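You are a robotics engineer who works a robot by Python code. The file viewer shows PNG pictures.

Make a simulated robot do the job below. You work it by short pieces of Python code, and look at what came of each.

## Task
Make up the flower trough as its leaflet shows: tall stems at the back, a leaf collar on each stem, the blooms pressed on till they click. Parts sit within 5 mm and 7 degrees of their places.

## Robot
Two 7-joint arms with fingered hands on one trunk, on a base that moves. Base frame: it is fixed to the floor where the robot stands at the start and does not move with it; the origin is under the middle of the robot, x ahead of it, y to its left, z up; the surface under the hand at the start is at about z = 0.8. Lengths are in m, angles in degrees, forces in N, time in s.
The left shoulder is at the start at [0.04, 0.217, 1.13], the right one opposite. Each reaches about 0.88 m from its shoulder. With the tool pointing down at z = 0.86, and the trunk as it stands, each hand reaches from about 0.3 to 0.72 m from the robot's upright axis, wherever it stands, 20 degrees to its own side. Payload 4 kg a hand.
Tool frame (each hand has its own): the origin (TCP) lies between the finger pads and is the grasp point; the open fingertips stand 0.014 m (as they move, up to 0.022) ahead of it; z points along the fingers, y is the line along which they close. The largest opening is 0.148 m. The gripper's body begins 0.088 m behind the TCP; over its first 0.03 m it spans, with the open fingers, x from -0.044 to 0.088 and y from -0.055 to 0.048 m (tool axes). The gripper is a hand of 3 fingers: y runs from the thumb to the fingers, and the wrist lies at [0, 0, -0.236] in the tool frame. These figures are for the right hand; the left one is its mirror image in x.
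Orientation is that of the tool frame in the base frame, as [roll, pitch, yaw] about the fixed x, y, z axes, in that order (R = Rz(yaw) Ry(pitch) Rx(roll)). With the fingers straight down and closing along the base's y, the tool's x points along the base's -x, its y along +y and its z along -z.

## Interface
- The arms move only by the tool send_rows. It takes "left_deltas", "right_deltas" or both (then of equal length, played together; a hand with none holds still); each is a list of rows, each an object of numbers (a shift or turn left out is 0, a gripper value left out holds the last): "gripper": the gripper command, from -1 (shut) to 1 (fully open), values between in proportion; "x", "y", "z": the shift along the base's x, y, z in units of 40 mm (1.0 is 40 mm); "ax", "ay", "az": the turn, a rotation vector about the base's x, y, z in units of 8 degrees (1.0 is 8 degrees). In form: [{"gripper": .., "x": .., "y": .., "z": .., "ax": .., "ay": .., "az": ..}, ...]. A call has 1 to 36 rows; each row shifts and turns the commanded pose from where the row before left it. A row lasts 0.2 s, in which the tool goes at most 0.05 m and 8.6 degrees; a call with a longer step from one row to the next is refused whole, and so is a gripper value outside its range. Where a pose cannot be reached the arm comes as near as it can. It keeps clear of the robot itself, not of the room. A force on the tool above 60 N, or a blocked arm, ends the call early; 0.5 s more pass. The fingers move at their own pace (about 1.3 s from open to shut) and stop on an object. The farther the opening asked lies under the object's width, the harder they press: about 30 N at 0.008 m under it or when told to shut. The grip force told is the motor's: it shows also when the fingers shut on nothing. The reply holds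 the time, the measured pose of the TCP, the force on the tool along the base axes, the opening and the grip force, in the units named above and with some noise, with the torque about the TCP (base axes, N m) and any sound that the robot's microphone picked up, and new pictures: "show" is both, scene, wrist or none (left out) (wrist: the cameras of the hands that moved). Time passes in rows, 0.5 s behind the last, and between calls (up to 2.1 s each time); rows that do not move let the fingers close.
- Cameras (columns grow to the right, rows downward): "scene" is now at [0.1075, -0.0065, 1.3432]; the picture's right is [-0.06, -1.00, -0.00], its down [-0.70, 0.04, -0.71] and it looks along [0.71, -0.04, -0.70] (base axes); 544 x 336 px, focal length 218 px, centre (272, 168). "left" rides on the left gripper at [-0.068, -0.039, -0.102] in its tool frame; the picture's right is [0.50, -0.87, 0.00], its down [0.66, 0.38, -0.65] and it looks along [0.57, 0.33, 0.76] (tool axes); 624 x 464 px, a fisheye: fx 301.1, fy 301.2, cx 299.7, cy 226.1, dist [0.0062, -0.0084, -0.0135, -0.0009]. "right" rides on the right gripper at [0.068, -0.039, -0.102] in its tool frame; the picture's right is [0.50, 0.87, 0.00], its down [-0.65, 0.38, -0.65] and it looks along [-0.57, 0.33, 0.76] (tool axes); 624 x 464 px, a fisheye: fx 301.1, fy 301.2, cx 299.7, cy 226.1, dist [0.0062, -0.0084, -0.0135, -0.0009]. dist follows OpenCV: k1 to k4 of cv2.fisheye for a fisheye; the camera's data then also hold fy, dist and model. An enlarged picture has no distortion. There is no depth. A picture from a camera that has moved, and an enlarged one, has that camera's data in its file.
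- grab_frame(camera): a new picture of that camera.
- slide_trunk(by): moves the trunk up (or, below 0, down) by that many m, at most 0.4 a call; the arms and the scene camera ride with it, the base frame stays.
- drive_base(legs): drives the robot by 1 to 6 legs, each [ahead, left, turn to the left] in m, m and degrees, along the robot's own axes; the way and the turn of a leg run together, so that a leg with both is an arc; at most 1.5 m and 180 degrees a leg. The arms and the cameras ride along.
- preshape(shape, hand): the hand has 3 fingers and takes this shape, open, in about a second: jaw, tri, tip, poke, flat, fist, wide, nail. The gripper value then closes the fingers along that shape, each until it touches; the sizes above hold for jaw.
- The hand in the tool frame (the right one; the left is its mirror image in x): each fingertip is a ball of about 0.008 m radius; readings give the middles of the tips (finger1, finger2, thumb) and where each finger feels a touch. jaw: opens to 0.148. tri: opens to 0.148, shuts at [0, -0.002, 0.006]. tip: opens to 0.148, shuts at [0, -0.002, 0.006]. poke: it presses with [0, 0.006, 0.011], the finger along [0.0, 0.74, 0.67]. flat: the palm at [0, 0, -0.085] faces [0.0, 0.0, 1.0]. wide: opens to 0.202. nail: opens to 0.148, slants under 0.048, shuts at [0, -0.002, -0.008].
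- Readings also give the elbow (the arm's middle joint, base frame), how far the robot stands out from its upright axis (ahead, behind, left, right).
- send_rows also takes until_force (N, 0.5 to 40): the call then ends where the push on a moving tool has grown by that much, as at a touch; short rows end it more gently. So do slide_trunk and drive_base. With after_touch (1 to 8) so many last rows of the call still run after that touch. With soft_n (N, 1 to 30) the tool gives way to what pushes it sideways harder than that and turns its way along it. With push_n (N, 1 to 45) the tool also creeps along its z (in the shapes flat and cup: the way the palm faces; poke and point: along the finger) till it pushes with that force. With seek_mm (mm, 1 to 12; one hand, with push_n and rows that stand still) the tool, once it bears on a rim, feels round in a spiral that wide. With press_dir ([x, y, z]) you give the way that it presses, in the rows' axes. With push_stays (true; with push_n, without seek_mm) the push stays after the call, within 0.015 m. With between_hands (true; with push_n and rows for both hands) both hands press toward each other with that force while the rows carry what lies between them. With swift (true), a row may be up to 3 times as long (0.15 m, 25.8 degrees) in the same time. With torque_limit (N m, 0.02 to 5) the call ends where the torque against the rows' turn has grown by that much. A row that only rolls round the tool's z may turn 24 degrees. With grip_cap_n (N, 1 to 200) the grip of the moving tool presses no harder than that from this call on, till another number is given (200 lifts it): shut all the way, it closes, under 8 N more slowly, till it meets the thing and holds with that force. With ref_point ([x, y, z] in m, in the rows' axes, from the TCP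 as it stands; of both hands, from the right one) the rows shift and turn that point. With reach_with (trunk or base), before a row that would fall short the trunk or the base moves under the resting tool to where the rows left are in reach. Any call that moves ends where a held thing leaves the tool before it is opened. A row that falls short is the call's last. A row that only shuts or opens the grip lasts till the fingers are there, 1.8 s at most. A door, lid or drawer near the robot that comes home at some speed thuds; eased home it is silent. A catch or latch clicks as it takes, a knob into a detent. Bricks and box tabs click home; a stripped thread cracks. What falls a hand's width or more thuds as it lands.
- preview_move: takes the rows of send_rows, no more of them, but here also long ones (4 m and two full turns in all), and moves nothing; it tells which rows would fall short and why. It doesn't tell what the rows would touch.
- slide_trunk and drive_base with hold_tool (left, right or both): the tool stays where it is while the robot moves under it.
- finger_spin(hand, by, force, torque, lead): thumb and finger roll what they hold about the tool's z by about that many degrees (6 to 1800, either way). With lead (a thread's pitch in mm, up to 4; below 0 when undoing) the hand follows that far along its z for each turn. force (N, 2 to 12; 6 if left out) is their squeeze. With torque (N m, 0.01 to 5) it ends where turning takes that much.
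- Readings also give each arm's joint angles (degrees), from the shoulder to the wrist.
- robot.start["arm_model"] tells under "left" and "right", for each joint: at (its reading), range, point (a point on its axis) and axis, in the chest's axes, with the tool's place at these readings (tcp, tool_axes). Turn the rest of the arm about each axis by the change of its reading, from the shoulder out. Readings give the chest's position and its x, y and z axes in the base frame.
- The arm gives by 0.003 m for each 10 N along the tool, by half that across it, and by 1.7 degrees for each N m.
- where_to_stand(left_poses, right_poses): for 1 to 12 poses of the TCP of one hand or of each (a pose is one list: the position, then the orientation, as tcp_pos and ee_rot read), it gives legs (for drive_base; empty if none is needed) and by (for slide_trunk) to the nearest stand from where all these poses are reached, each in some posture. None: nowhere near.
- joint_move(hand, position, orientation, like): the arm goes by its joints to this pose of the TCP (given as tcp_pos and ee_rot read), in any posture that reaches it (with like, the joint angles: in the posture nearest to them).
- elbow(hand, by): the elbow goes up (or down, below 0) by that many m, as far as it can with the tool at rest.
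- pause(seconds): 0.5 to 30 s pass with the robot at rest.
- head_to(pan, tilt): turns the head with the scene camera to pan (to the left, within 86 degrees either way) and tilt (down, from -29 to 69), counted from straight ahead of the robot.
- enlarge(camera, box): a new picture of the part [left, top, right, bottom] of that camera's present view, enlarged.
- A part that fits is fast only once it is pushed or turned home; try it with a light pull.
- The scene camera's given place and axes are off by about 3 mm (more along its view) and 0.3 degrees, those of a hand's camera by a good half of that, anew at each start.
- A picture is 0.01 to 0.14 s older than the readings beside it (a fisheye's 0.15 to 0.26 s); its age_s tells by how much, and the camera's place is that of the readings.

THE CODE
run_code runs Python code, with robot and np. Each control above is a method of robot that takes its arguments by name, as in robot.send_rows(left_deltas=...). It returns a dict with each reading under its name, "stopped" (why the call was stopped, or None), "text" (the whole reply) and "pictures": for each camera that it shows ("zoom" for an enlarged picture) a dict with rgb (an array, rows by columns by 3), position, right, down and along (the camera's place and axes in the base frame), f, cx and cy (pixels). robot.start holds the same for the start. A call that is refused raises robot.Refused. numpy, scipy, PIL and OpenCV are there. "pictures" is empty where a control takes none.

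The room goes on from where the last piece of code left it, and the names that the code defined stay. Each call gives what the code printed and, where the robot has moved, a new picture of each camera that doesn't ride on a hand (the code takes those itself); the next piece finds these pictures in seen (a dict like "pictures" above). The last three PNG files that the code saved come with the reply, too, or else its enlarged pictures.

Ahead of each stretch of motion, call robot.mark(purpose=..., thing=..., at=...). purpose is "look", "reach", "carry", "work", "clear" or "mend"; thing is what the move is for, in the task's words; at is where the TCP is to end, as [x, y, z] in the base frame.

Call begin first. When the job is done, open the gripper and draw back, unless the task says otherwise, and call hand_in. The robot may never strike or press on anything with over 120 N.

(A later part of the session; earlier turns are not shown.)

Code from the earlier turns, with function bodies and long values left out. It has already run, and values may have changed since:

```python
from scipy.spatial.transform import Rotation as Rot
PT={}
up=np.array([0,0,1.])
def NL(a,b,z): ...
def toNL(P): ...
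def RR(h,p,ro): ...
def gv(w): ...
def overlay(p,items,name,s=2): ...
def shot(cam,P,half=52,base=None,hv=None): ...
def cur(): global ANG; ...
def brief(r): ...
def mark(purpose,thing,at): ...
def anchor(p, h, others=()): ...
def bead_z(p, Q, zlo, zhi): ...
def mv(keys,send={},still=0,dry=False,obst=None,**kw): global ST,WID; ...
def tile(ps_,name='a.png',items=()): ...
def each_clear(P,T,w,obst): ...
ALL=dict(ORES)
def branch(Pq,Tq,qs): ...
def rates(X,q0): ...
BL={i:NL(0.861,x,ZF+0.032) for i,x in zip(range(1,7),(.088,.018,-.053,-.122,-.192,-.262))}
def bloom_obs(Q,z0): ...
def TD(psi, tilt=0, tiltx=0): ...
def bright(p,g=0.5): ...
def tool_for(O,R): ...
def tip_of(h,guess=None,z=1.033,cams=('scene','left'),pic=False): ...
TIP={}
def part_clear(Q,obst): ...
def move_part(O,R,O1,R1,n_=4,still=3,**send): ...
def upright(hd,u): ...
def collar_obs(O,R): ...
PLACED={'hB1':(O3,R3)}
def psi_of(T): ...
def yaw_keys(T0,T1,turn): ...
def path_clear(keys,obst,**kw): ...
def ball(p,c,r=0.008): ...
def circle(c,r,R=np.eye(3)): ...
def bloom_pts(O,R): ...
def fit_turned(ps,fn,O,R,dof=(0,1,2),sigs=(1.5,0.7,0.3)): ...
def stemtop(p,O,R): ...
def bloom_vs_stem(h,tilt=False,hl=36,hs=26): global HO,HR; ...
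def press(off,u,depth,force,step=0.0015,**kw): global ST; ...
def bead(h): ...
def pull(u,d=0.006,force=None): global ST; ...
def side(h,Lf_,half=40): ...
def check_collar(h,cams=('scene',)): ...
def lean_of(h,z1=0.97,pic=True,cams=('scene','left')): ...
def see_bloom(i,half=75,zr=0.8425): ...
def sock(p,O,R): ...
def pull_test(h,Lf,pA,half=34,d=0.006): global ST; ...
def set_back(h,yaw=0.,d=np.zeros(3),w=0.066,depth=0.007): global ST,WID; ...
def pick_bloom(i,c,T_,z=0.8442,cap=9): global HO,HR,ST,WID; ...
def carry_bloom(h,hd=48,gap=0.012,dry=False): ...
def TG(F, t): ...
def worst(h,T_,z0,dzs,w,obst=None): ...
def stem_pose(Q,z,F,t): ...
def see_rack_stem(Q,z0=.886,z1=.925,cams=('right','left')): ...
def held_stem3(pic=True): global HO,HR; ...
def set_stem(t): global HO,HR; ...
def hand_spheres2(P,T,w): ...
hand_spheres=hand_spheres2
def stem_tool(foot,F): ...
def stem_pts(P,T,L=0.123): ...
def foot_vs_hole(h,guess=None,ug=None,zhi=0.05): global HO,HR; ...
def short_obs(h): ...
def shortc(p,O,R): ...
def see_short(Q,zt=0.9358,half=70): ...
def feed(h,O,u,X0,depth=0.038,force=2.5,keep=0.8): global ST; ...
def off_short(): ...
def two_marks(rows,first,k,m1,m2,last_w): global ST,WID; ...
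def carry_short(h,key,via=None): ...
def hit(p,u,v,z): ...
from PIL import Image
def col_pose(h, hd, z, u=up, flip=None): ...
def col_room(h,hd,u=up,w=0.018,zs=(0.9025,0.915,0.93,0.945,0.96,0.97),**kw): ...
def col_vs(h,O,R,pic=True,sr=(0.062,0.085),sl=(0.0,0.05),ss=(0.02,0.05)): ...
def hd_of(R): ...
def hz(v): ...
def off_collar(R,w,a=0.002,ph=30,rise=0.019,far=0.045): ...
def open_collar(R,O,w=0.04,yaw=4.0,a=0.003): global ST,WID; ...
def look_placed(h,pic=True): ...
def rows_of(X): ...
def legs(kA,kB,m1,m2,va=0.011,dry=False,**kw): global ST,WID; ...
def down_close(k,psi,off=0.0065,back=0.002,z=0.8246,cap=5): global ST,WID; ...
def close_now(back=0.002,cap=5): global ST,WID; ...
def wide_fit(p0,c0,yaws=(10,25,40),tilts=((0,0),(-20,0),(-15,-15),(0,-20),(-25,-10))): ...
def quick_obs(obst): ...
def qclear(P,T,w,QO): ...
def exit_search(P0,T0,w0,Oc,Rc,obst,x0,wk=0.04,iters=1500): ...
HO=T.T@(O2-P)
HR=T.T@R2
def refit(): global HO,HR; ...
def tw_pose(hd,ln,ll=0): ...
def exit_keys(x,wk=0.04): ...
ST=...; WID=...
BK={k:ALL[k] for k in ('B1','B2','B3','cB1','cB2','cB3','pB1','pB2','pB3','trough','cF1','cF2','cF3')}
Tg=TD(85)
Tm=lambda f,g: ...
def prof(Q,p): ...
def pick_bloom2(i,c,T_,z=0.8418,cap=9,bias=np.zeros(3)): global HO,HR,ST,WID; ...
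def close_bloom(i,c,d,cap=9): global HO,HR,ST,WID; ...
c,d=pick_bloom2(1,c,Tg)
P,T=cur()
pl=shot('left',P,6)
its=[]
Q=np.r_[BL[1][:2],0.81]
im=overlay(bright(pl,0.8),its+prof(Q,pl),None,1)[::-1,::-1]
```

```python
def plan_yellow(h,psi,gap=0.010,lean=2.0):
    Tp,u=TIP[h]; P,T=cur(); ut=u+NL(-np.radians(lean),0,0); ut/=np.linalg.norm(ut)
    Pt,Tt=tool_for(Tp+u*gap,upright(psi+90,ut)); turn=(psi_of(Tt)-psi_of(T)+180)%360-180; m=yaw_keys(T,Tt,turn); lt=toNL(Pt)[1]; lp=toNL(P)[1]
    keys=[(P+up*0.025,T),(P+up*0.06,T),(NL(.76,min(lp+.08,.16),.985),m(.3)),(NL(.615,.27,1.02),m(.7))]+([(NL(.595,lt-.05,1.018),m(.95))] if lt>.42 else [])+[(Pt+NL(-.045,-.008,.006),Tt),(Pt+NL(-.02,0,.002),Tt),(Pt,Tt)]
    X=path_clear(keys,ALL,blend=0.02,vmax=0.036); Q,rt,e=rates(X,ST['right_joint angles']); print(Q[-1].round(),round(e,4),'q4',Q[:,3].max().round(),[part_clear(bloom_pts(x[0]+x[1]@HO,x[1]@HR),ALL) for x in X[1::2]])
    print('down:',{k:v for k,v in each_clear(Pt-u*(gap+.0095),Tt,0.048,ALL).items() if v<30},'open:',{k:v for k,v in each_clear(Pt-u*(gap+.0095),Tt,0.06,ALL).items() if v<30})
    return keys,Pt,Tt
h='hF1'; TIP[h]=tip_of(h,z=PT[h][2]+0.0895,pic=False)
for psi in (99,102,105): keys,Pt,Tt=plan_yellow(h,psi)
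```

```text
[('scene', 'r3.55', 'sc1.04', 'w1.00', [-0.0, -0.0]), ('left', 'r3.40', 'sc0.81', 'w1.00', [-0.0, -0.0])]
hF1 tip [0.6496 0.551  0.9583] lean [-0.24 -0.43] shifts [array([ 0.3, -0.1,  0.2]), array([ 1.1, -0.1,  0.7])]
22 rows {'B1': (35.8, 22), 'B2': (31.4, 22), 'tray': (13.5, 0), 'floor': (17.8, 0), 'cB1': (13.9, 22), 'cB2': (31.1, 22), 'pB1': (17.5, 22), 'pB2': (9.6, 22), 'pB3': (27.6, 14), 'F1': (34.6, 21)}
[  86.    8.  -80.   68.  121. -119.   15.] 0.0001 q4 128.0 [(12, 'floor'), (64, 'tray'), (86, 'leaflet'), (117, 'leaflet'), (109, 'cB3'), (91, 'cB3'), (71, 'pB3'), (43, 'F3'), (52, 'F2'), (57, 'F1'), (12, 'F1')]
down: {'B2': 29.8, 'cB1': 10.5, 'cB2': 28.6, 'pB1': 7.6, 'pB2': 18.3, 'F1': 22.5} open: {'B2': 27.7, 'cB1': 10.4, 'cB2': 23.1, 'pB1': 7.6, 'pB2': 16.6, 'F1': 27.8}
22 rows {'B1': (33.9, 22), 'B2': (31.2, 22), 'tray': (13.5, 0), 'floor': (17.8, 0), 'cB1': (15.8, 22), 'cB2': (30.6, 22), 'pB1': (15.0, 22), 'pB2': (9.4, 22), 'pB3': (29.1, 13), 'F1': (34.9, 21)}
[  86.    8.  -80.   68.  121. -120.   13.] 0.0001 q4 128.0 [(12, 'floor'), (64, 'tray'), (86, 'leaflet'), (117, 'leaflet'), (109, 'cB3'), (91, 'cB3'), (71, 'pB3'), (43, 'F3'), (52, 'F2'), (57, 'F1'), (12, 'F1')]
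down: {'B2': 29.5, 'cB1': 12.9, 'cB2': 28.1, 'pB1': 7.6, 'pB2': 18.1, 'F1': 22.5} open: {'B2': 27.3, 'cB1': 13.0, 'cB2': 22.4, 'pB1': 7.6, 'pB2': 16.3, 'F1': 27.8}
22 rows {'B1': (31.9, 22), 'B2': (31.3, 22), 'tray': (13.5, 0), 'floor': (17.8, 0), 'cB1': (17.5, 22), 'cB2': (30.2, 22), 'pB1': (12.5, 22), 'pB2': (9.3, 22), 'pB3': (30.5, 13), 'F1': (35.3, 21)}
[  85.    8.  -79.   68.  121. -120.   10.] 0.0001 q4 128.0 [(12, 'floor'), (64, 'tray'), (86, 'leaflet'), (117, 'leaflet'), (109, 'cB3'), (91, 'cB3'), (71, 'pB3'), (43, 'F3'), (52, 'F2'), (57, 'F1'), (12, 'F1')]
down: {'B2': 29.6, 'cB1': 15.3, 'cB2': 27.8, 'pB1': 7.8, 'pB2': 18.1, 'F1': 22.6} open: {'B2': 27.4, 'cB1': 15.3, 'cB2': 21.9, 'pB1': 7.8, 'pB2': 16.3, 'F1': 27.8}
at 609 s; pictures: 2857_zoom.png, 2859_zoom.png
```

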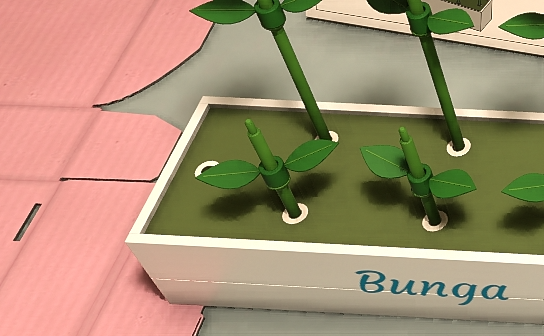

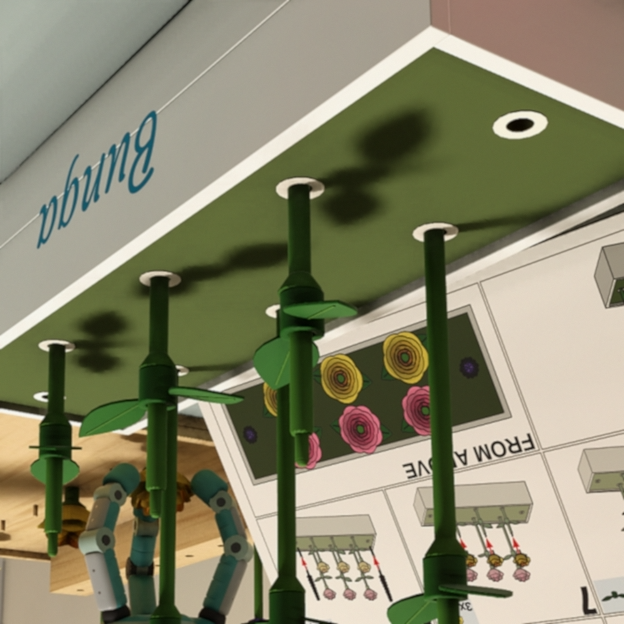

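```python
keys,Pt,Tt=plan_yellow(h,102,gap=0.011)
mark('carry','yellow bloom onto the left short stem',Pt)
mv(keys,blend=0.02,vmax=0.036,still=3)
P,T=cur(); O=P+T@HO; Tp,u=TIP[h]
pl=shot('left',O,44); ps=shot('scene',O,26); pr=shot('right',O,100); pl2=shot('left',O+up*0.06,100)
tile([bright(pl,0.7),bright(pr,0.7),bright(pl2,0.7),bright(ps,0.7)],items=[([O],(255,0,0)),([Tp],(0,0,255))])
```

```text
22 rows {'B1': (33.9, 22), 'B2': (31.4, 22), 'tray': (13.5, 0), 'floor': (17.8, 0), 'cB1': (15.9, 22), 'cB2': (31.0, 22), 'pB1': (15.1, 22), 'pB2': (8.9, 22), 'pB3': (29.1, 13), 'F1': (35.8, 21)}
[  86.    8.  -80.   68.  121. -120.   13.] 0.0001 q4 128.0 [(12, 'floor'), (64, 'tray'), (86, 'leaflet'), (117, 'leaflet'), (109, 'cB3'), (91, 'cB3'), (72, 'pB3'), (43, 'F3'), (52, 'F2'), (57, 'F1'), (13, 'F1')]
down: {'B2': 29.5, 'cB1': 12.9, 'cB2': 28.1, 'pB1': 7.6, 'pB2': 18.1, 'F1': 22.5} open: {'B2': 27.3, 'cB1': 13.0, 'cB2': 22.4, 'pB1': 7.6, 'pB2': 16.3, 'F1': 27.8}
rows 25 at [0.6477 0.5513 1.0045] err mm [-0.8  0.7  2.3]
t 615.2 stop None F [0.0, -0.4, -0.6] M [-0.03, -0.02, 0.05] w 0.0461 grip 8.7 q [  85    9  -80   71  121 -120   15] el [0.64 0.27 1.21]
    right_mean force: [0.24, -0.44, -0.15]
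    right_fingertips: [[0.0249, 0.0161, 0.0047], [-0.0263, 0.0158, 0.0048], [-0.0005, -0.0287, 0.0051]]
    right_touch: [[0.0207, 0.013, 0.0044], [-0.0224, 0.0136, 0.0043], [-0.0002, -0.0236, 0.0022]]
at 615 s; pictures: scene, a.png
```

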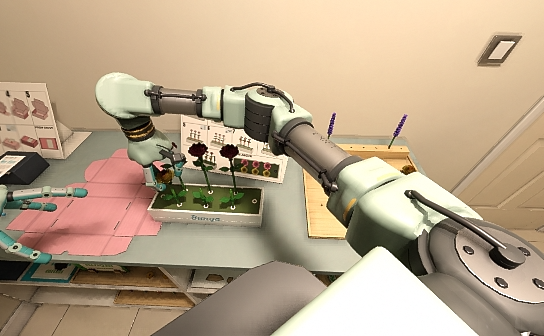

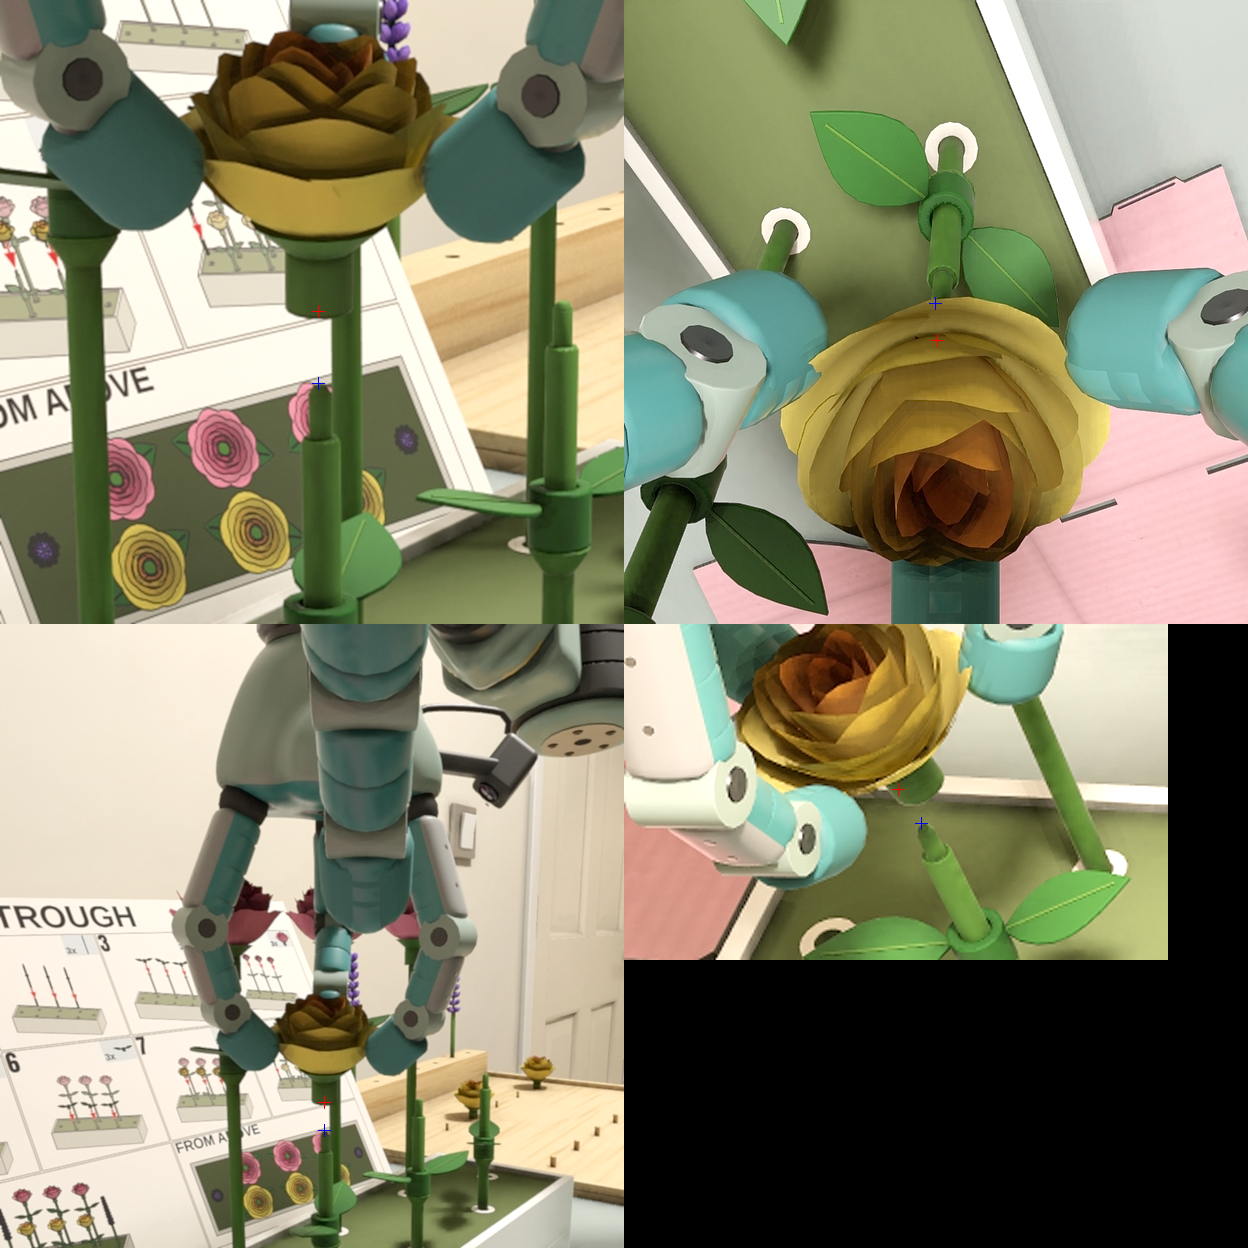

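```python
HO=T.T@(O+NL(0.002,-0.003,0)-P)
O2,R2,off,Tn=bloom_vs_stem(h,tilt=True)
```

```text
shifts [array([-0.1, -0. , -0. ]), array([0.4, 0.1, 0.4])]
tip [0.6492 0.5506 0.9583] sc 0.91 socket [0.6512 0.5479 0.9718] sc 1.08 in tool [ 0.2 -4.5 32.7] tilt vs stem (n,l) [-7.   8.1] 
   stem axis minus socket (n,l) mm [-2.04  2.56  0.  ] gap 13.5
at 615 s; pictures: a.png
```

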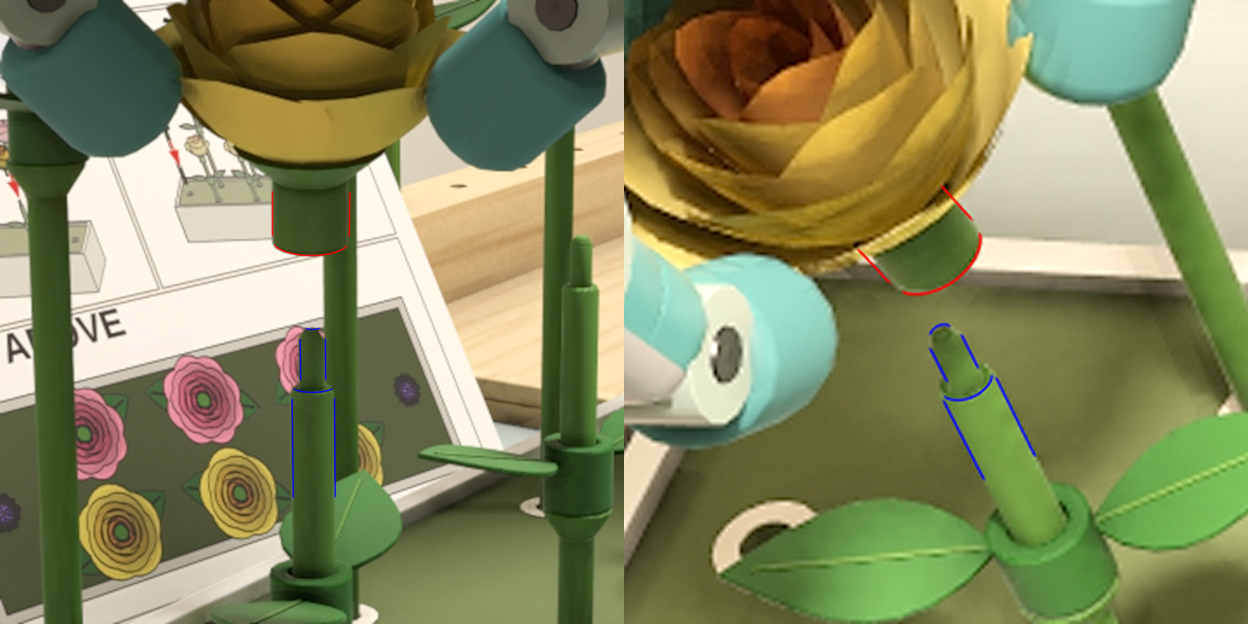

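```python
P,T=cur(); print('axis in tool',(T.T@R2[:,2]).round(3))
ax_=np.array([0.0,0.16,-0.987]); ax_/=np.linalg.norm(ax_); HR=np.c_[[1,0,0],np.cross(ax_,[1,0,0]),ax_]; HO=T.T@(O2-P)
PL=np.array(ST['left_tcp_pos']); TL=RR(*ST['left_ee_rot']); S_,R__=hand_spheres(np.zeros(3),np.eye(3),0.148); S_[:,0]*=-1
ALL['lefthand']=(PL+S_@TL.T,0.015); print([toNL(PL+TL@np.array(f)).round(3) for f in ST['left_fingertips']])
Tp,u=TIP[h]=(Tn,TIP[h][1])
for psi in (-24,-21,-18):
    Pt,Tt=tool_for(Tp+u*0.007,upright(psi+90,u))
    print(psi,round(psi_of(Tt)),'hover',{k:v for k,v in each_clear(Pt,Tt,0.048,ALL).items() if v<25},'down:',{k:v for k,v in each_clear(Pt-u*.0165,Tt,0.048,ALL).items() if v<25},'open:',{k:v for k,v in each_clear(Pt-u*.0165,Tt,0.06,ALL).items() if v<25})
Pt,Tt=tool_for(Tp+u*0.008,upright(-20+90,u)); turn=(psi_of(Tt)-psi_of(T)+180)%360-180; m=yaw_keys(T,Tt,turn)
keys=[(P+NL(-.025,0,0),m(.02)),(P+NL(-.046,-.003,.002),m(.2)),(P+NL(-.05,-.003,.002),m(.8)),(Pt+NL(-.025,0,.002),m(.98)),(Pt,Tt)]
X=path_clear(keys,ALL,blend=0.02,vmax=0.02,wmax=8,ease=2); Q,rt,e=rates(X,ST['right_joint angles']); print(Q[::3].round(),Q[-1].round(),rt.round(),e)
print(robot.preview_move(right_deltas=[{k:v for k,v in r.items() if k!='gripper'} for r in rows_of(X)])['text'])
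```

```text
axis in tool [-0.009  0.17  -0.985]
[array([0.486, 0.817, 0.995]), array([0.54 , 0.722, 1.086]), array([0.474, 0.678, 0.968])]
-24 -24 hover {'cB1': 12.2, 'pB1': 20.3, 'pB2': 14.0} down: {'cB1': 8.2, 'pB1': 17.6, 'pB2': 22.2, 'F1': 21.7} open: {'cB1': 7.4, 'cB2': 24.7, 'pB1': 17.6, 'pB2': 20.0}
-21 -21 hover {'cB1': 13.7, 'pB1': 22.5, 'pB2': 12.8} down: {'cB1': 10.5, 'pB1': 17.6, 'pB2': 21.1, 'F1': 21.8} open: {'cB1': 10.1, 'cB2': 23.5, 'pB1': 17.6, 'pB2': 19.0}
-18 -18 hover {'cB1': 15.3, 'pB1': 20.3, 'pB2': 12.0} down: {'cB1': 12.9, 'pB1': 17.7, 'pB2': 20.3, 'F1': 21.8} open: {'cB1': 12.8, 'cB2': 22.7, 'pB1': 17.7, 'pB2': 18.3}
18 rows {'B1': (34.2, 0), 'B2': (33.1, 0), 'cB1': (14.3, 18), 'cB2': (32.3, 18), 'pB1': (13.3, 9), 'pB2': (9.0, 0), 'F1': (31.7, 18)}
[[  85.    9.  -79.   70.  120. -120.   13.]
 [  87.    9.  -83.   77.  122. -116.   33.]
 [  89.   10.  -87.   81.  122. -110.   57.]
 [  92.   11.  -92.   83.  121. -105.   80.]
 [  95.   10.  -97.   84.  120. -101.  103.]
 [  98.    9. -101.   82.  120.  -98.  124.]
 [  98.    8. -104.   75.  121.  -97.  131.]] [  98.    8. -104.   75.  121.  -97.  131.] [1. 1. 2. 4. 1. 2. 9.] 0.0001930478159601135
every row is in reach
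right fingertips at the last pose, as now bent (base frame): [[0.826, 0.297, 0.996], [0.809, 0.249, 0.995], [0.776, 0.289, 0.988]]
at 615 s; pictures: scene
```

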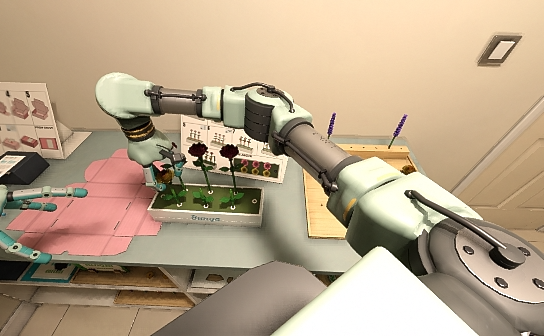

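```python
mark('mend','yellow bloom that tilted in the fingers',Pt)
mv(keys,blend=0.02,vmax=0.02,wmax=8,ease=2,still=3)
O2,R2,off,Tn=bloom_vs_stem(h,tilt=True)
```

```text
rows 21 at [0.6483 0.5469 0.9989] err mm [-0.  -3.2 -0.5]
t 619.4 stop None F [0.0, 0.2, -0.1] M [0.01, 0.04, 0.05] w 0.0462 grip 9.5 q [  99    9 -105   77  121  -96  132] el [0.64 0.27 1.28]
    right_mean force: [-0.1, -0.37, 0.16]
    right_fingertips: [[0.0249, 0.0161, 0.0047], [-0.0263, 0.0158, 0.0048], [-0.0005, -0.0287, 0.0051]]
    right_touch: [[0.0196, 0.0123, 0.005], [-0.0222, 0.0132, 0.0059], [-0.0007, -0.0236, 0.0018]]
   shifts [array([-0.1, -0.1,  0.1]), array([0.2, 0.1, 0.2])]
tip [0.6491 0.5505 0.9583] sc 0.95 socket [0.6493 0.5461 0.9664] sc 1.04 in tool [-1.1 -4.1 32.2] tilt vs stem (n,l) [-2.  -2.6] 
   stem axis minus socket (n,l) mm [-0.26  4.34  0.  ] gap 8.1
at 619 s; pictures: scene, a.png
```

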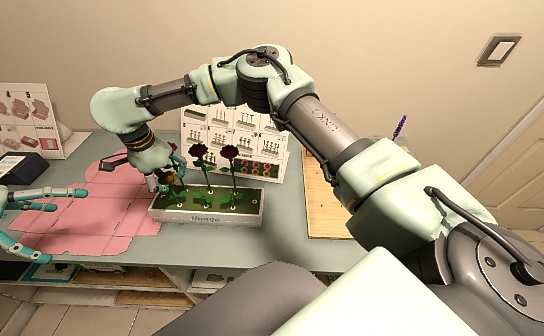

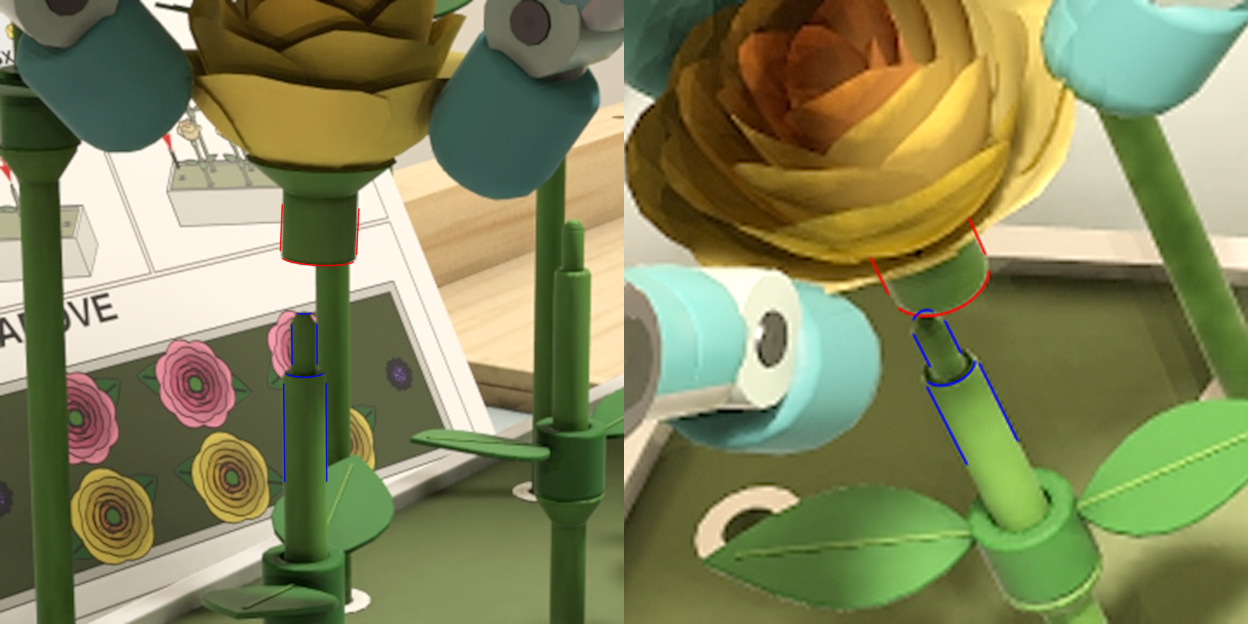

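```python
def level(R,u,f=1.0):
    ax=np.cross(R[:,2],u); return Rot.from_rotvec(ax*f).as_matrix()@R
def adopt(O,R):
    global HO,HR
    P,T=cur(); HO=T.T@(O-P); HR=T.T@R
adopt(O2,R2); TIP[h]=(Tn,u)
mark('carry','yellow bloom onto the left short stem',cur()[0]+off-u*0.0045)
move_part(O2,R2,O2+off-u*0.0045,level(R2,u,0.8),n_=3,still=3)
O2,R2,off,Tn=bloom_vs_stem(h,tilt=True)
```

```text
at [0.6499 0.5527 0.9941] err mm [ 1.  -0.1 -0.2] deg [ 0.18 -0.15  0.09]
t 620.7 stop None F [-0.1, -0.6, -0.7] M [-0.03, 0.03, 0.01] w 0.0458 grip 8.8 q [  98    7 -105   72  124  -98  129] el [0.63 0.28 1.27]
    right_mean force: [0.05, 0.01, -0.18]
    right_fingertips: [[0.0249, 0.0161, 0.0047], [-0.0263, 0.0158, 0.0048], [-0.0005, -0.0287, 0.0051]]
    right_touch: [[0.0213, 0.0138, 0.0053], [-0.0217, 0.0136, 0.0056], [0.0003, -0.024, 0.0018]]
   shifts [array([-0., -0., -0.]), array([0.1, 0.1, 0.2])]
tip [0.6492 0.5506 0.9583] sc 1.03 socket [0.6506 0.5514 0.9617] sc 1.02 in tool [-0.7 -3.6 32.2] tilt vs stem (n,l) [ 0.8 -0.6] 
   stem axis minus socket (n,l) mm [-1.33 -0.78  0.  ] gap 3.4
at 621 s; pictures: scene, a.png
```

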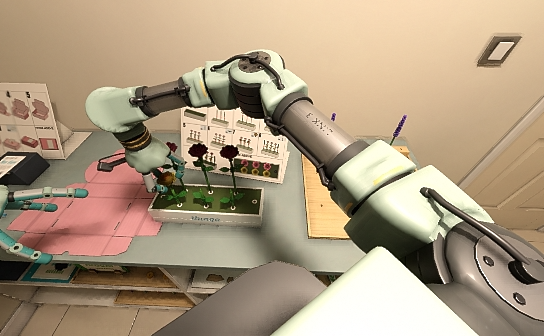

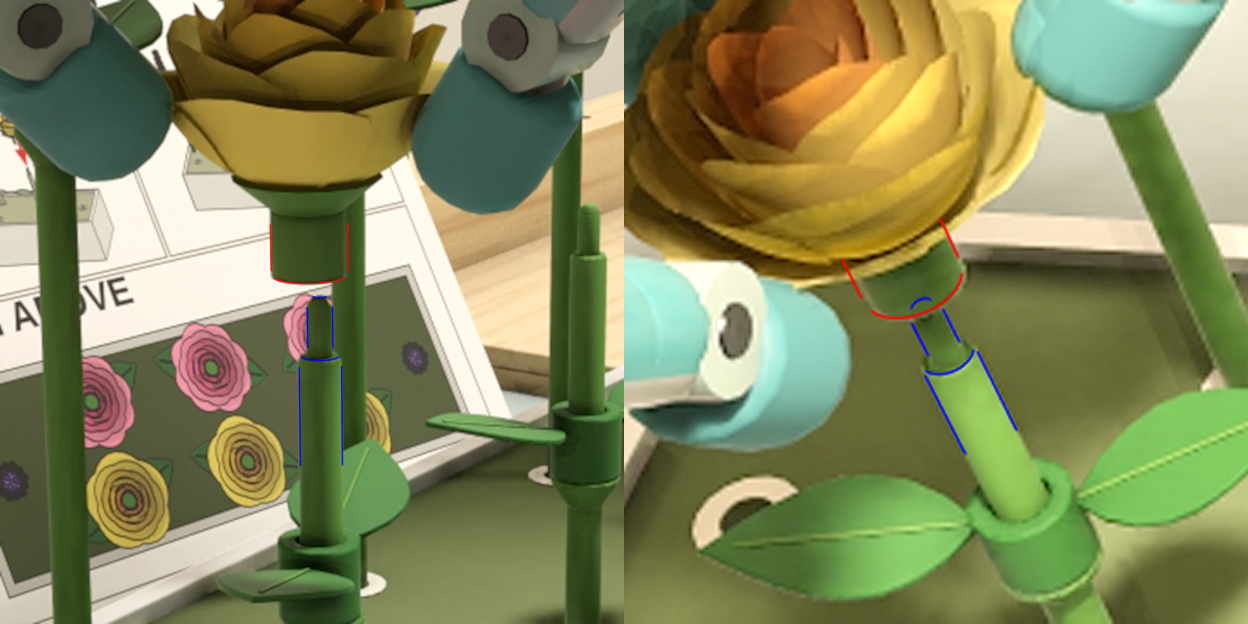

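```python
adopt(O2,R2)
mark('work','press the yellow bloom on till it clicks',cur()[0]-u*0.013)
press(off*0.85,u,0.0165,7.0)
print(ST['text'][:1500])
pl=shot('left',Tp-up*0.012,44); ps=shot('scene',Tp-up*0.012,26); tile([bright(pl,0.7),bright(ps,0.7)])
```

```text
moved mm [ -0.48   0.68 -14.28] z 0.9798
t 623.4 stop None F [0.4, 0.3, 4.4] M [-0.03, -0.06, -0.02] w 0.0454 grip 9.1 q [  96    7 -105   72  122  -97  129] el [0.63 0.28 1.27]
    right_fingertips: [[0.0249, 0.0161, 0.0047], [-0.0263, 0.0158, 0.0048], [-0.0006, -0.0266, 0.005]]
    right_touch: [[0.02, 0.0148, 0.0046], [-0.0215, 0.0138, 0.0046], [-0.0003, -0.0236, 0.0004]]
    heard: snap
t: 623.4
left_tcp_pos: [0.736, 0.5086, 1.0135]
left_ee_rot: [160.9, -29.7, -42.9]
left_ft_force: [0.4, 0.0, 0.2]
left_moment: [-0.02, 0.01, 0.0]
left_width: 0.1479
left_grip_force: 0.0
left_shape: jaw
left_fingertips: [[-0.0709, 0.0412, 0.0054], [0.0708, 0.0408, 0.0058], [-0.0001, -0.0818, 0.0062]]
left_joint angles: [80.8, 44.3, -77.7, 73.3, -94.8, 94.6, 24.1]
left_elbow: [0.4242, 0.669, 1.1953]
right_tcp_pos: [0.8027, 0.284, 0.9797]
right_ee_rot: [172.3, 1.3, 70.2]
right_ft_force: [0.4, 0.3, 4.4]
right_moment: [-0.03, -0.06, -0.02]
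right_width: 0.0454
right_grip_force: 9.1
right_shape: jaw
right_fingertips: [[0.0249, 0.0161, 0.0047], [-0.0263, 0.0158, 0.0048], [-0.0006, -0.0266, 0.005]]
right_touch: [[0.02, 0.0148, 0.0046], [-0.0215, 0.0138, 0.0046], [-0.0003, -0.0236, 0.0004]]
right_joint angles: [96.2, 6.6, -105.2, 71.7, 122.1, -96.6, 129.0]
right_elbow: [0.6846, 0.036, 1.2661]
right joints allow a turn about the tool's z of: [70.0, -320.0]
trunk travel left (down, up): [-0.404, 0.102]
robot x, y, heading: [0.2358, 0.1479, 15.4]
stands out: [0.662, 0.276, 0.524, 0.301]
chest position: [0.2416, 0.1524, 1.2358]
chest axes: [[0.9645, 0.2639, -0.0051], [-0.2639, 0.9645, -0.0013], [0.0046, 0.0026, 1.0]]
head pan, tilt: [-33.9, 45.9]
heard: snap
at 623 s; pictures: scene, a.png
```

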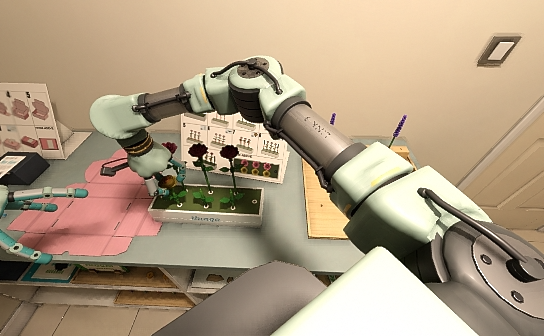

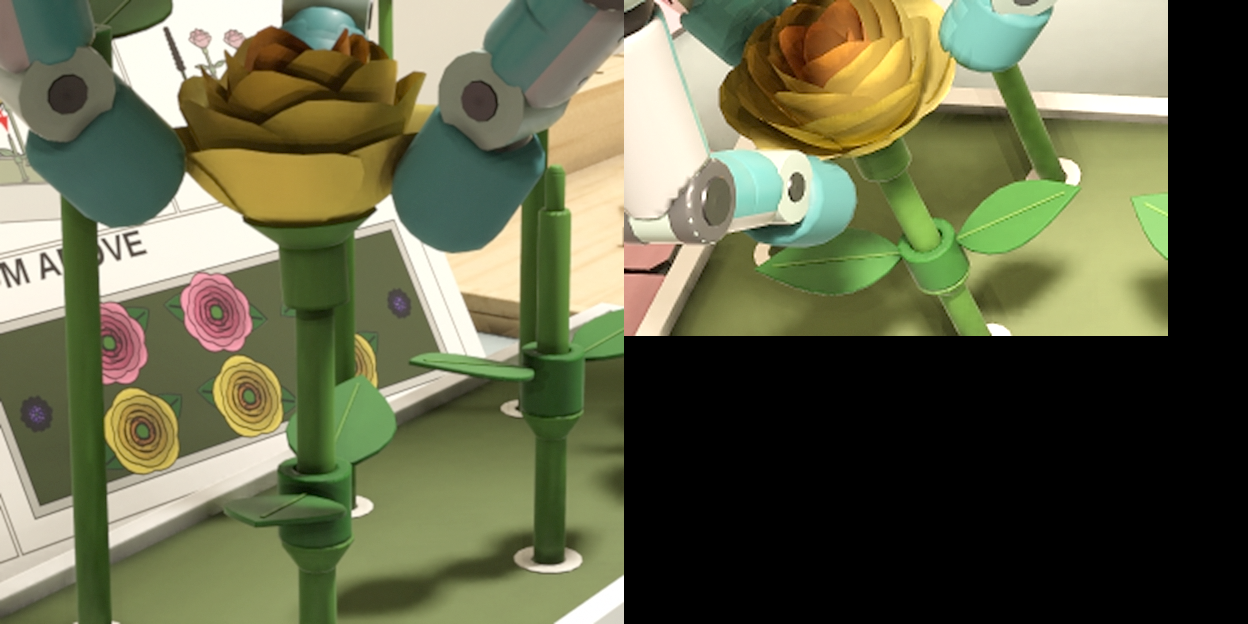

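```python
pA=shot('left',PT[h]+up*0.06,60); Lf=None
mark('work','light pull on the yellow bloom',cur()[0]+up*0.007)
P0,_=cur(); ST=robot.send_rows(right_deltas=[dict(z=0.0025/.04)]*3+[{}]); P1,_=cur(); print('pulled mm',(toNL(P1-P0)*1e3).round(2)); brief(ST)
pB=shot('left',PT[h]+up*0.06,60)
print('bead',bead_z(pA,PT[h],0.885,0.904),bead_z(pB,PT[h],0.885,0.906))
Image.fromarray(np.hstack([np.asarray(bright(p,0.7)['rgb'])[::-1,::-1][:,120:520] for p in (pA,pB)])).save('a.png')
X0,u_=lean_of(h,z1=0.895,pic=False)
```

```text
pulled mm [ 0.39 -0.44  3.8 ]
t 624.4 stop None F [1.5, -0.2, -1.4] M [-0.02, -0.16, 0.0] w 0.0454 grip 9.4 q [  97    7 -105   72  123  -97  130] el [0.63 0.28 1.27]
    right_fingertips: [[0.0249, 0.0161, 0.0047], [-0.0263, 0.0158, 0.0048], [-0.0002, -0.0281, 0.0051]]
    right_touch: [[0.0205, 0.0132, 0.0051], [-0.0208, 0.0138, 0.0053], [-0.0002, -0.0241, 0.0014]]
bead (np.float64(0.903349999999998), np.float32(13.524141)) (np.float64(0.9054999999999978), np.float32(13.169373))
hF1 lean (n,l) deg [-0.06 -0.41] offset at hole [-0.4 -0.1  0. ]
at 624 s; pictures: scene, a.png
```

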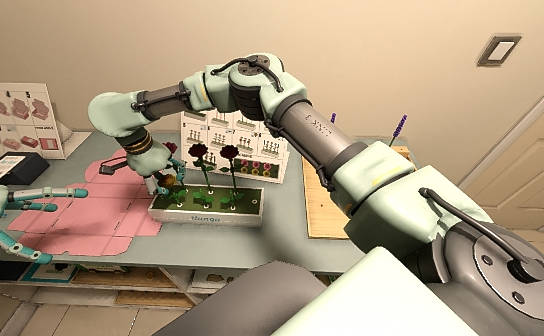

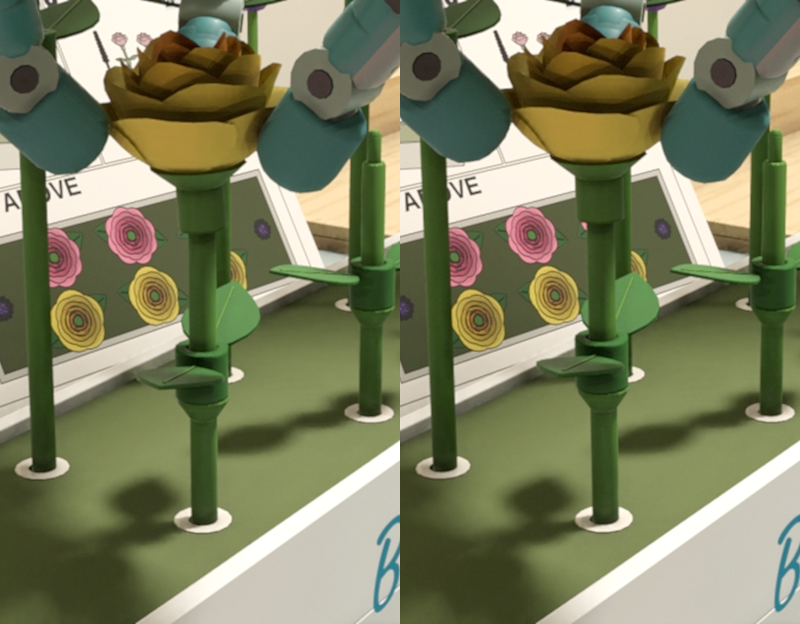

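```python
def flower_pose(h,pic=False):
    H=PT[h]; ps=[]
    for cam in ('scene','left'):
        p=shot(cam,H+up*0.055,44 if cam=='scene' else 70); a_=anchor(p,h,[k for k in PT if k[0]=='h' and k!=h]); ps.append(a_ or p)
    O2,R2,sc=fit_turned(ps,sock,H+up*0.080,upright(0,up),sigs=(2.0,1.0,0.4,0.25)); d=toNL(O2-H)
    print(h,'socket over hole (n,l,z) mm',(d*1e3).round(1),'lean about',np.degrees(d[:2]/(d[2]+0.018)).round(1),'sc %.2f'%sc)
    if pic: tile([bright(p,0.7) for p in ps],items=[([O2],(255,0,0)),([H,H+up*0.12],(0,0,255))])
    return O2
def set_down(h,yaw=0.,d=np.zeros(3),depth=0.007):
    global ST
    rows=[dict(x=float(d[0]/2/.04),y=float(d[1]/2/.04),z=-0.0015/.04,az=yaw/16)]*2+[dict(z=-0.001/.04)]*int(round((depth-0.003)/0.001))
    ST=robot.send_rows(right_deltas=rows,until_force=2.2); print(ST['stopped'] is not None,ST['right_ft_force'],toNL(cur()[0]))
def let_go(h,w=0.06,what='yellow bloom'):
    global ST,WID
    mark('clear',what,cur()[0]+up*0.03); ST=robot.send_rows(right_deltas=[dict(gripper=gv(w)),{}]); WID=w; brief(ST)
mark('work','seat the flower in its hole again',cur()[0]-up*0.004)
set_down(h,-2.0,depth=0.006); flower_pose(h)
let_go(h); Os=flower_pose(h,True); p,O_,R_=check_collar(h)
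```

```text
False [1.1, -0.8, 1.9] [0.6475 0.5529 0.9799]
hF1 socket over hole (n,l,z) mm [-3.6  2.8 77.6] lean about [-2.2  1.7] sc 0.61
t 627.3 stop None F [-0.5, -0.1, 0.0] M [0.01, 0.01, 0.02] w 0.0612 grip 0.0 q [  96    6 -106   71  123  -97  131] el [0.63 0.28 1.27]
    right_mean force: [0.25, -0.02, 0.77]
    right_fingertips: [[0.0325, 0.0195, 0.0046], [-0.0321, 0.0193, 0.0059], [0.0001, -0.0381, 0.0047]]
hF1 socket over hole (n,l,z) mm [-0.2 -1.8 79.3] lean about [-0.1 -1.1] sc 0.59
hF1 collar [0.6503 0.5515 0.9035] heading 88.6 sc 0.76
at 627 s; pictures: scene, a.png
```

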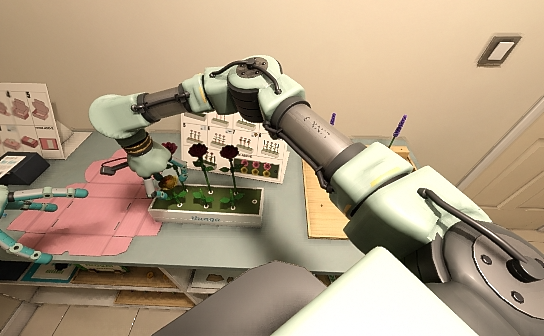

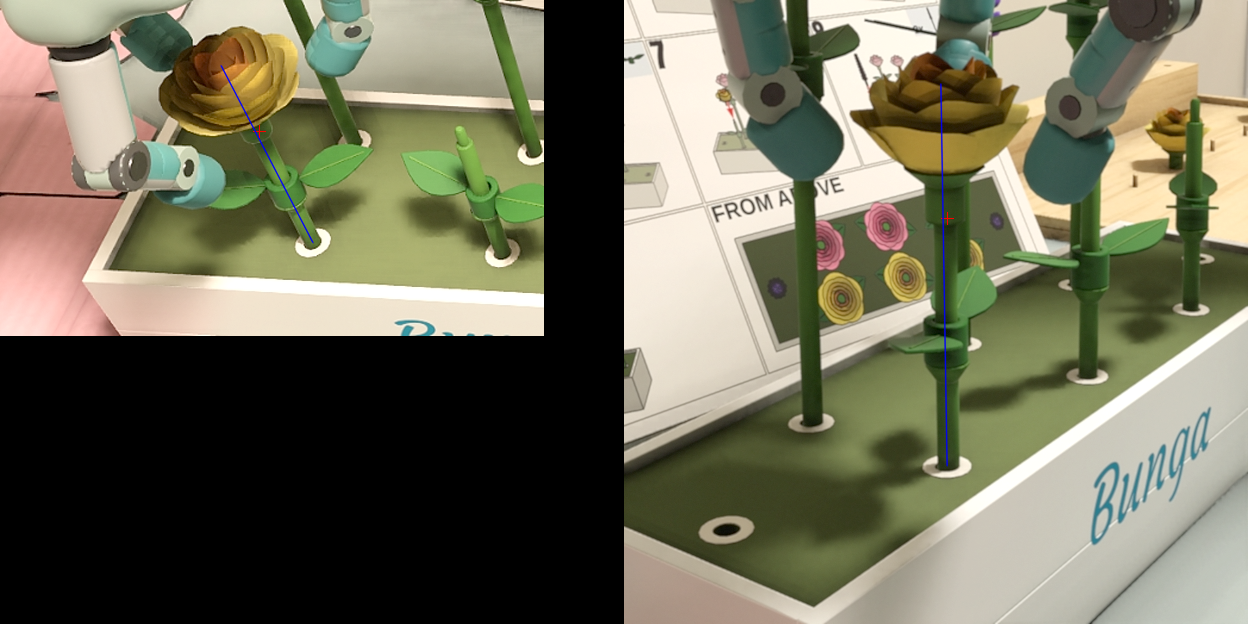

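```python
def placed_flower(h):
    H=PT[h]; ALL['p'+h[1:]]=bloom_obs(H,H[2]+0.080); BK['p'+h[1:]]=ALL['p'+h[1:]]
placed_flower('hF1'); PLACED[h]=(O_,R_); ALL['cF1']=collar_obs(O_,R_)
P,T=cur(); i=3; Tg=TD(5); Pg=np.r_[BL[i][:2],0.8428]; m=yaw_keys(T,Tg,(psi_of(Tg)-psi_of(T)+180)%360-180)
kA=[(P+NL(-.001,0,.016),T,0.06),(P+NL(-.008,0,.028),T,0.06),(P+NL(-.028,0,.038),T,0.06)]
kB=[(NL(.595,.53,1.025),m(.03),0.06),(NL(.59,.42,1.03),m(.15),0.06),(NL(.61,.27,1.03),m(.4),0.062),(NL(.76,.05,.97),m(.85),0.064),(Pg+up*0.065,Tg,0.064),(Pg+up*0.043,Tg,0.064)]
legs(kA,kB,('clear','yellow bloom on the left short stem'),('reach','second yellow bloom'),dry=True,vmax=0.04,blend=0.025,ease=3)
print({a:b for a,b in each_clear(Pg,Tg,0.062,ALL).items() if b<30},branch(Pg,Tg,[85,85,-100,80,112,-80,40]))
```

```text
5 21 {'cB1': (11.5, 1), 'pB1': (12.9, 0), 'pB2': (14.7, 2), 'pF1': (1.6, 0)}
[  87.   78. -110.   71.  120.  -80.   24.] q4max 131.0 [ 3.  7.  1. 10.  2.  4. 11.] 0.0002
every row is in reach
right fingertips at the last pose, as now bent (base frame): [[0.8, -0.325, 0.88], [0.806, -0.388, 0.879], [0.746, -0.361, 0.88]]
{'b3': 4.3, 'floor': 18.1} (array([  76.1573,   75.4836, -104.8122,   66.7551,  119.2737,  -73.8867,   20.5088]), np.float64(6.780368064489902e-05))
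at 627 s; pictures: scene
```

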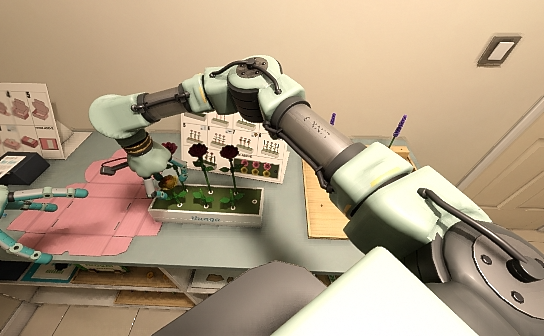

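```python
kA=[(P+NL(0,0,.016),T,0.064),(P+NL(-.007,0,.028),T,0.064),(P+NL(-.028,0,.038),T,0.064)]
kB=[(a,b,0.064) for a,b,_ in kB]
legs(kA,kB,('clear','yellow bloom on the left short stem'),('reach','second yellow bloom'),vmax=0.04,blend=0.025,ease=3)
flower_pose('hF1'); check_collar('hF1'); lean_of('hB1',pic=False); check_collar('hB1')
c,r_=see_bloom(3,zr=0.8412)
```

```text
5 21 {'cB1': (11.3, 1), 'pB1': (12.9, 0), 'pB2': (13.4, 2), 'pF1': (1.6, 0)}
[  87.   78. -110.   71.  120.  -80.   24.] q4max 131.0 [ 3.  7.  1. 10.  2.  4. 11.] 0.0002
every row is in reach
right fingertips at the last pose, as now bent (base frame): [[0.8, -0.325, 0.88], [0.806, -0.388, 0.879], [0.746, -0.361, 0.88]]
t 634.2 stop None F [-0.4, -0.5, 0.4] M [-0.03, 0.03, -0.01] w 0.0647 grip 0.0 q [  86   80 -106   73  119  -83   27] el [ 0.61 -0.16  1.22]
    right_mean force: [0.12, 0.0, -0.51]
    right_fingertips: [[0.0339, 0.0201, 0.0044], [-0.0354, 0.02, 0.0063], [0.0003, -0.0399, 0.0054]]
at [ 0.8611 -0.0542  0.8856]
hF1 socket over hole (n,l,z) mm [-0.6 -1.3 79.5] lean about [-0.4 -0.8] sc 0.75
hF1 collar [0.6503 0.5516 0.9035] heading 88.2 sc 0.9
hB1 lean (n,l) deg [-0.04 -0.54] offset at hole [-0.5 -0.4  0. ]
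hB1 collar [0.7048 0.5494 0.9794] heading 87.9 sc 1.35
bloom 3 [ 0.8618 -0.0487  0.8412] r 26.2 rms 0.57 in tool [ 4.7  2.9 44.4]
at 634 s; pictures: scene, a.png
```

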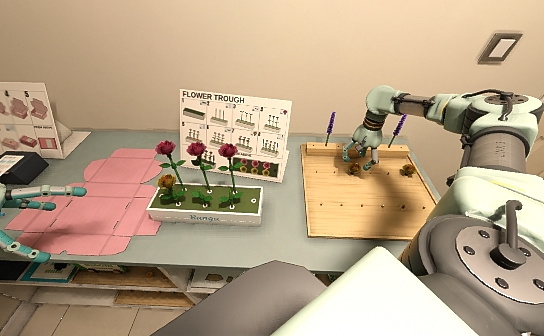

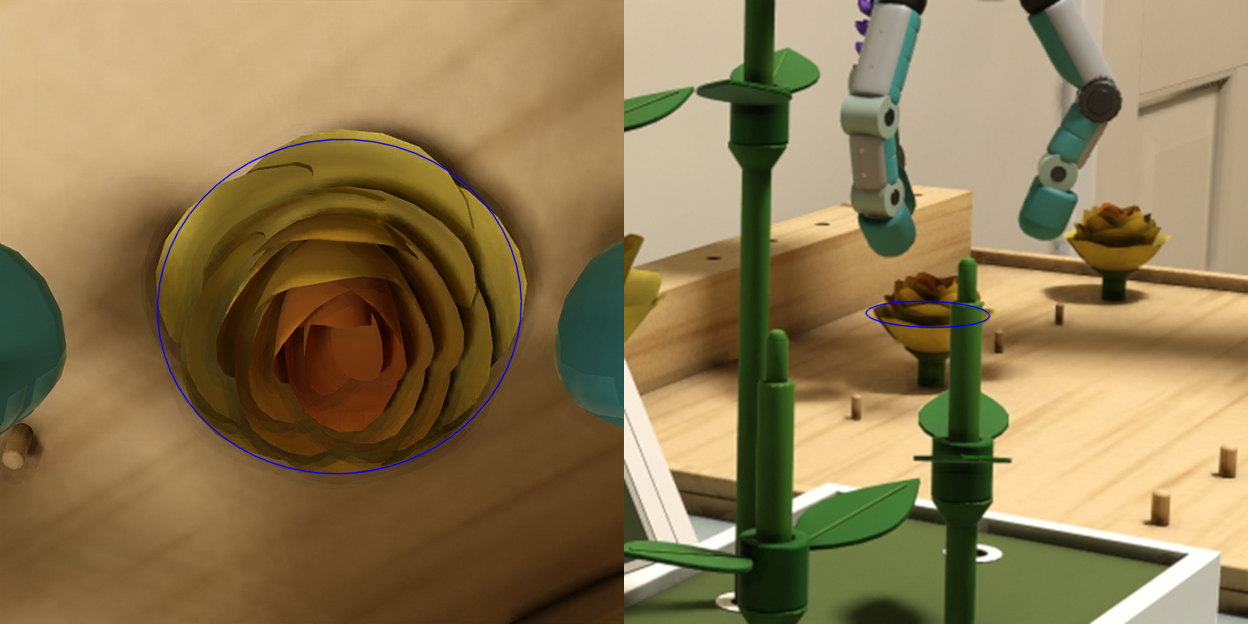

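```python
BL[3]=c
def tips_view(i,Q):
    P,T=cur(); pl=shot('left',P,6); its=[]
    for ft in ST['right_fingertips']:
        C_=P+T@np.array(ft); v=C_-pl['position']; v/=np.linalg.norm(v); e1=np.cross(v,up); e1/=np.linalg.norm(e1); e2=np.cross(v,e1)
        its.append(([C_+0.008*(e1*np.cos(a)+e2*np.sin(a)) for a in np.linspace(0,2*np.pi,40)],(255,255,0)))
    im=overlay(bright(pl,0.8),its+prof(Q,pl),None,1)[::-1,::-1]; a=np.asarray(Image.fromarray(np.ascontiguousarray(im[170:430,180:440])).resize((624,624),Image.BICUBIC))
    pr=shot('right',P+T[:,2]*0.002,100); b=overlay(bright(pr,0.8),[(circle(P+T[:,2]*0.002,0.026),(0,0,255))],None,1)
    Image.fromarray(np.hstack([b,a])).save('a.png')
Pg=np.r_[c[:2],0.8428]+NL(0.001,-0.001,0)
mark('reach','second yellow bloom',Pg)
mv([(Pg+up*0.02,Tg,0.061),(Pg,Tg,0.061)],vmax=0.012,ease=2,blend=0.01,still=2)
tips_view(3,np.r_[c[:2],0.81])
```

```text
rows 7 at [ 0.8633 -0.049   0.8438] err mm [0.6 0.6 1. ]
t 635.6 stop None F [-0.7, -0.2, -0.1] M [0.05, -0.03, 0.01] w 0.0607 grip 0.1 q [  79   76 -107   70  118  -75   23] el [ 0.62 -0.14  1.2 ]
    right_mean force: [0.28, 0.17, -0.47]
    right_fingertips: [[0.0328, 0.0197, 0.0061], [-0.0333, 0.0193, 0.0056], [0.0002, -0.0383, 0.0061]]
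at 636 s; pictures: scene, a.png
```

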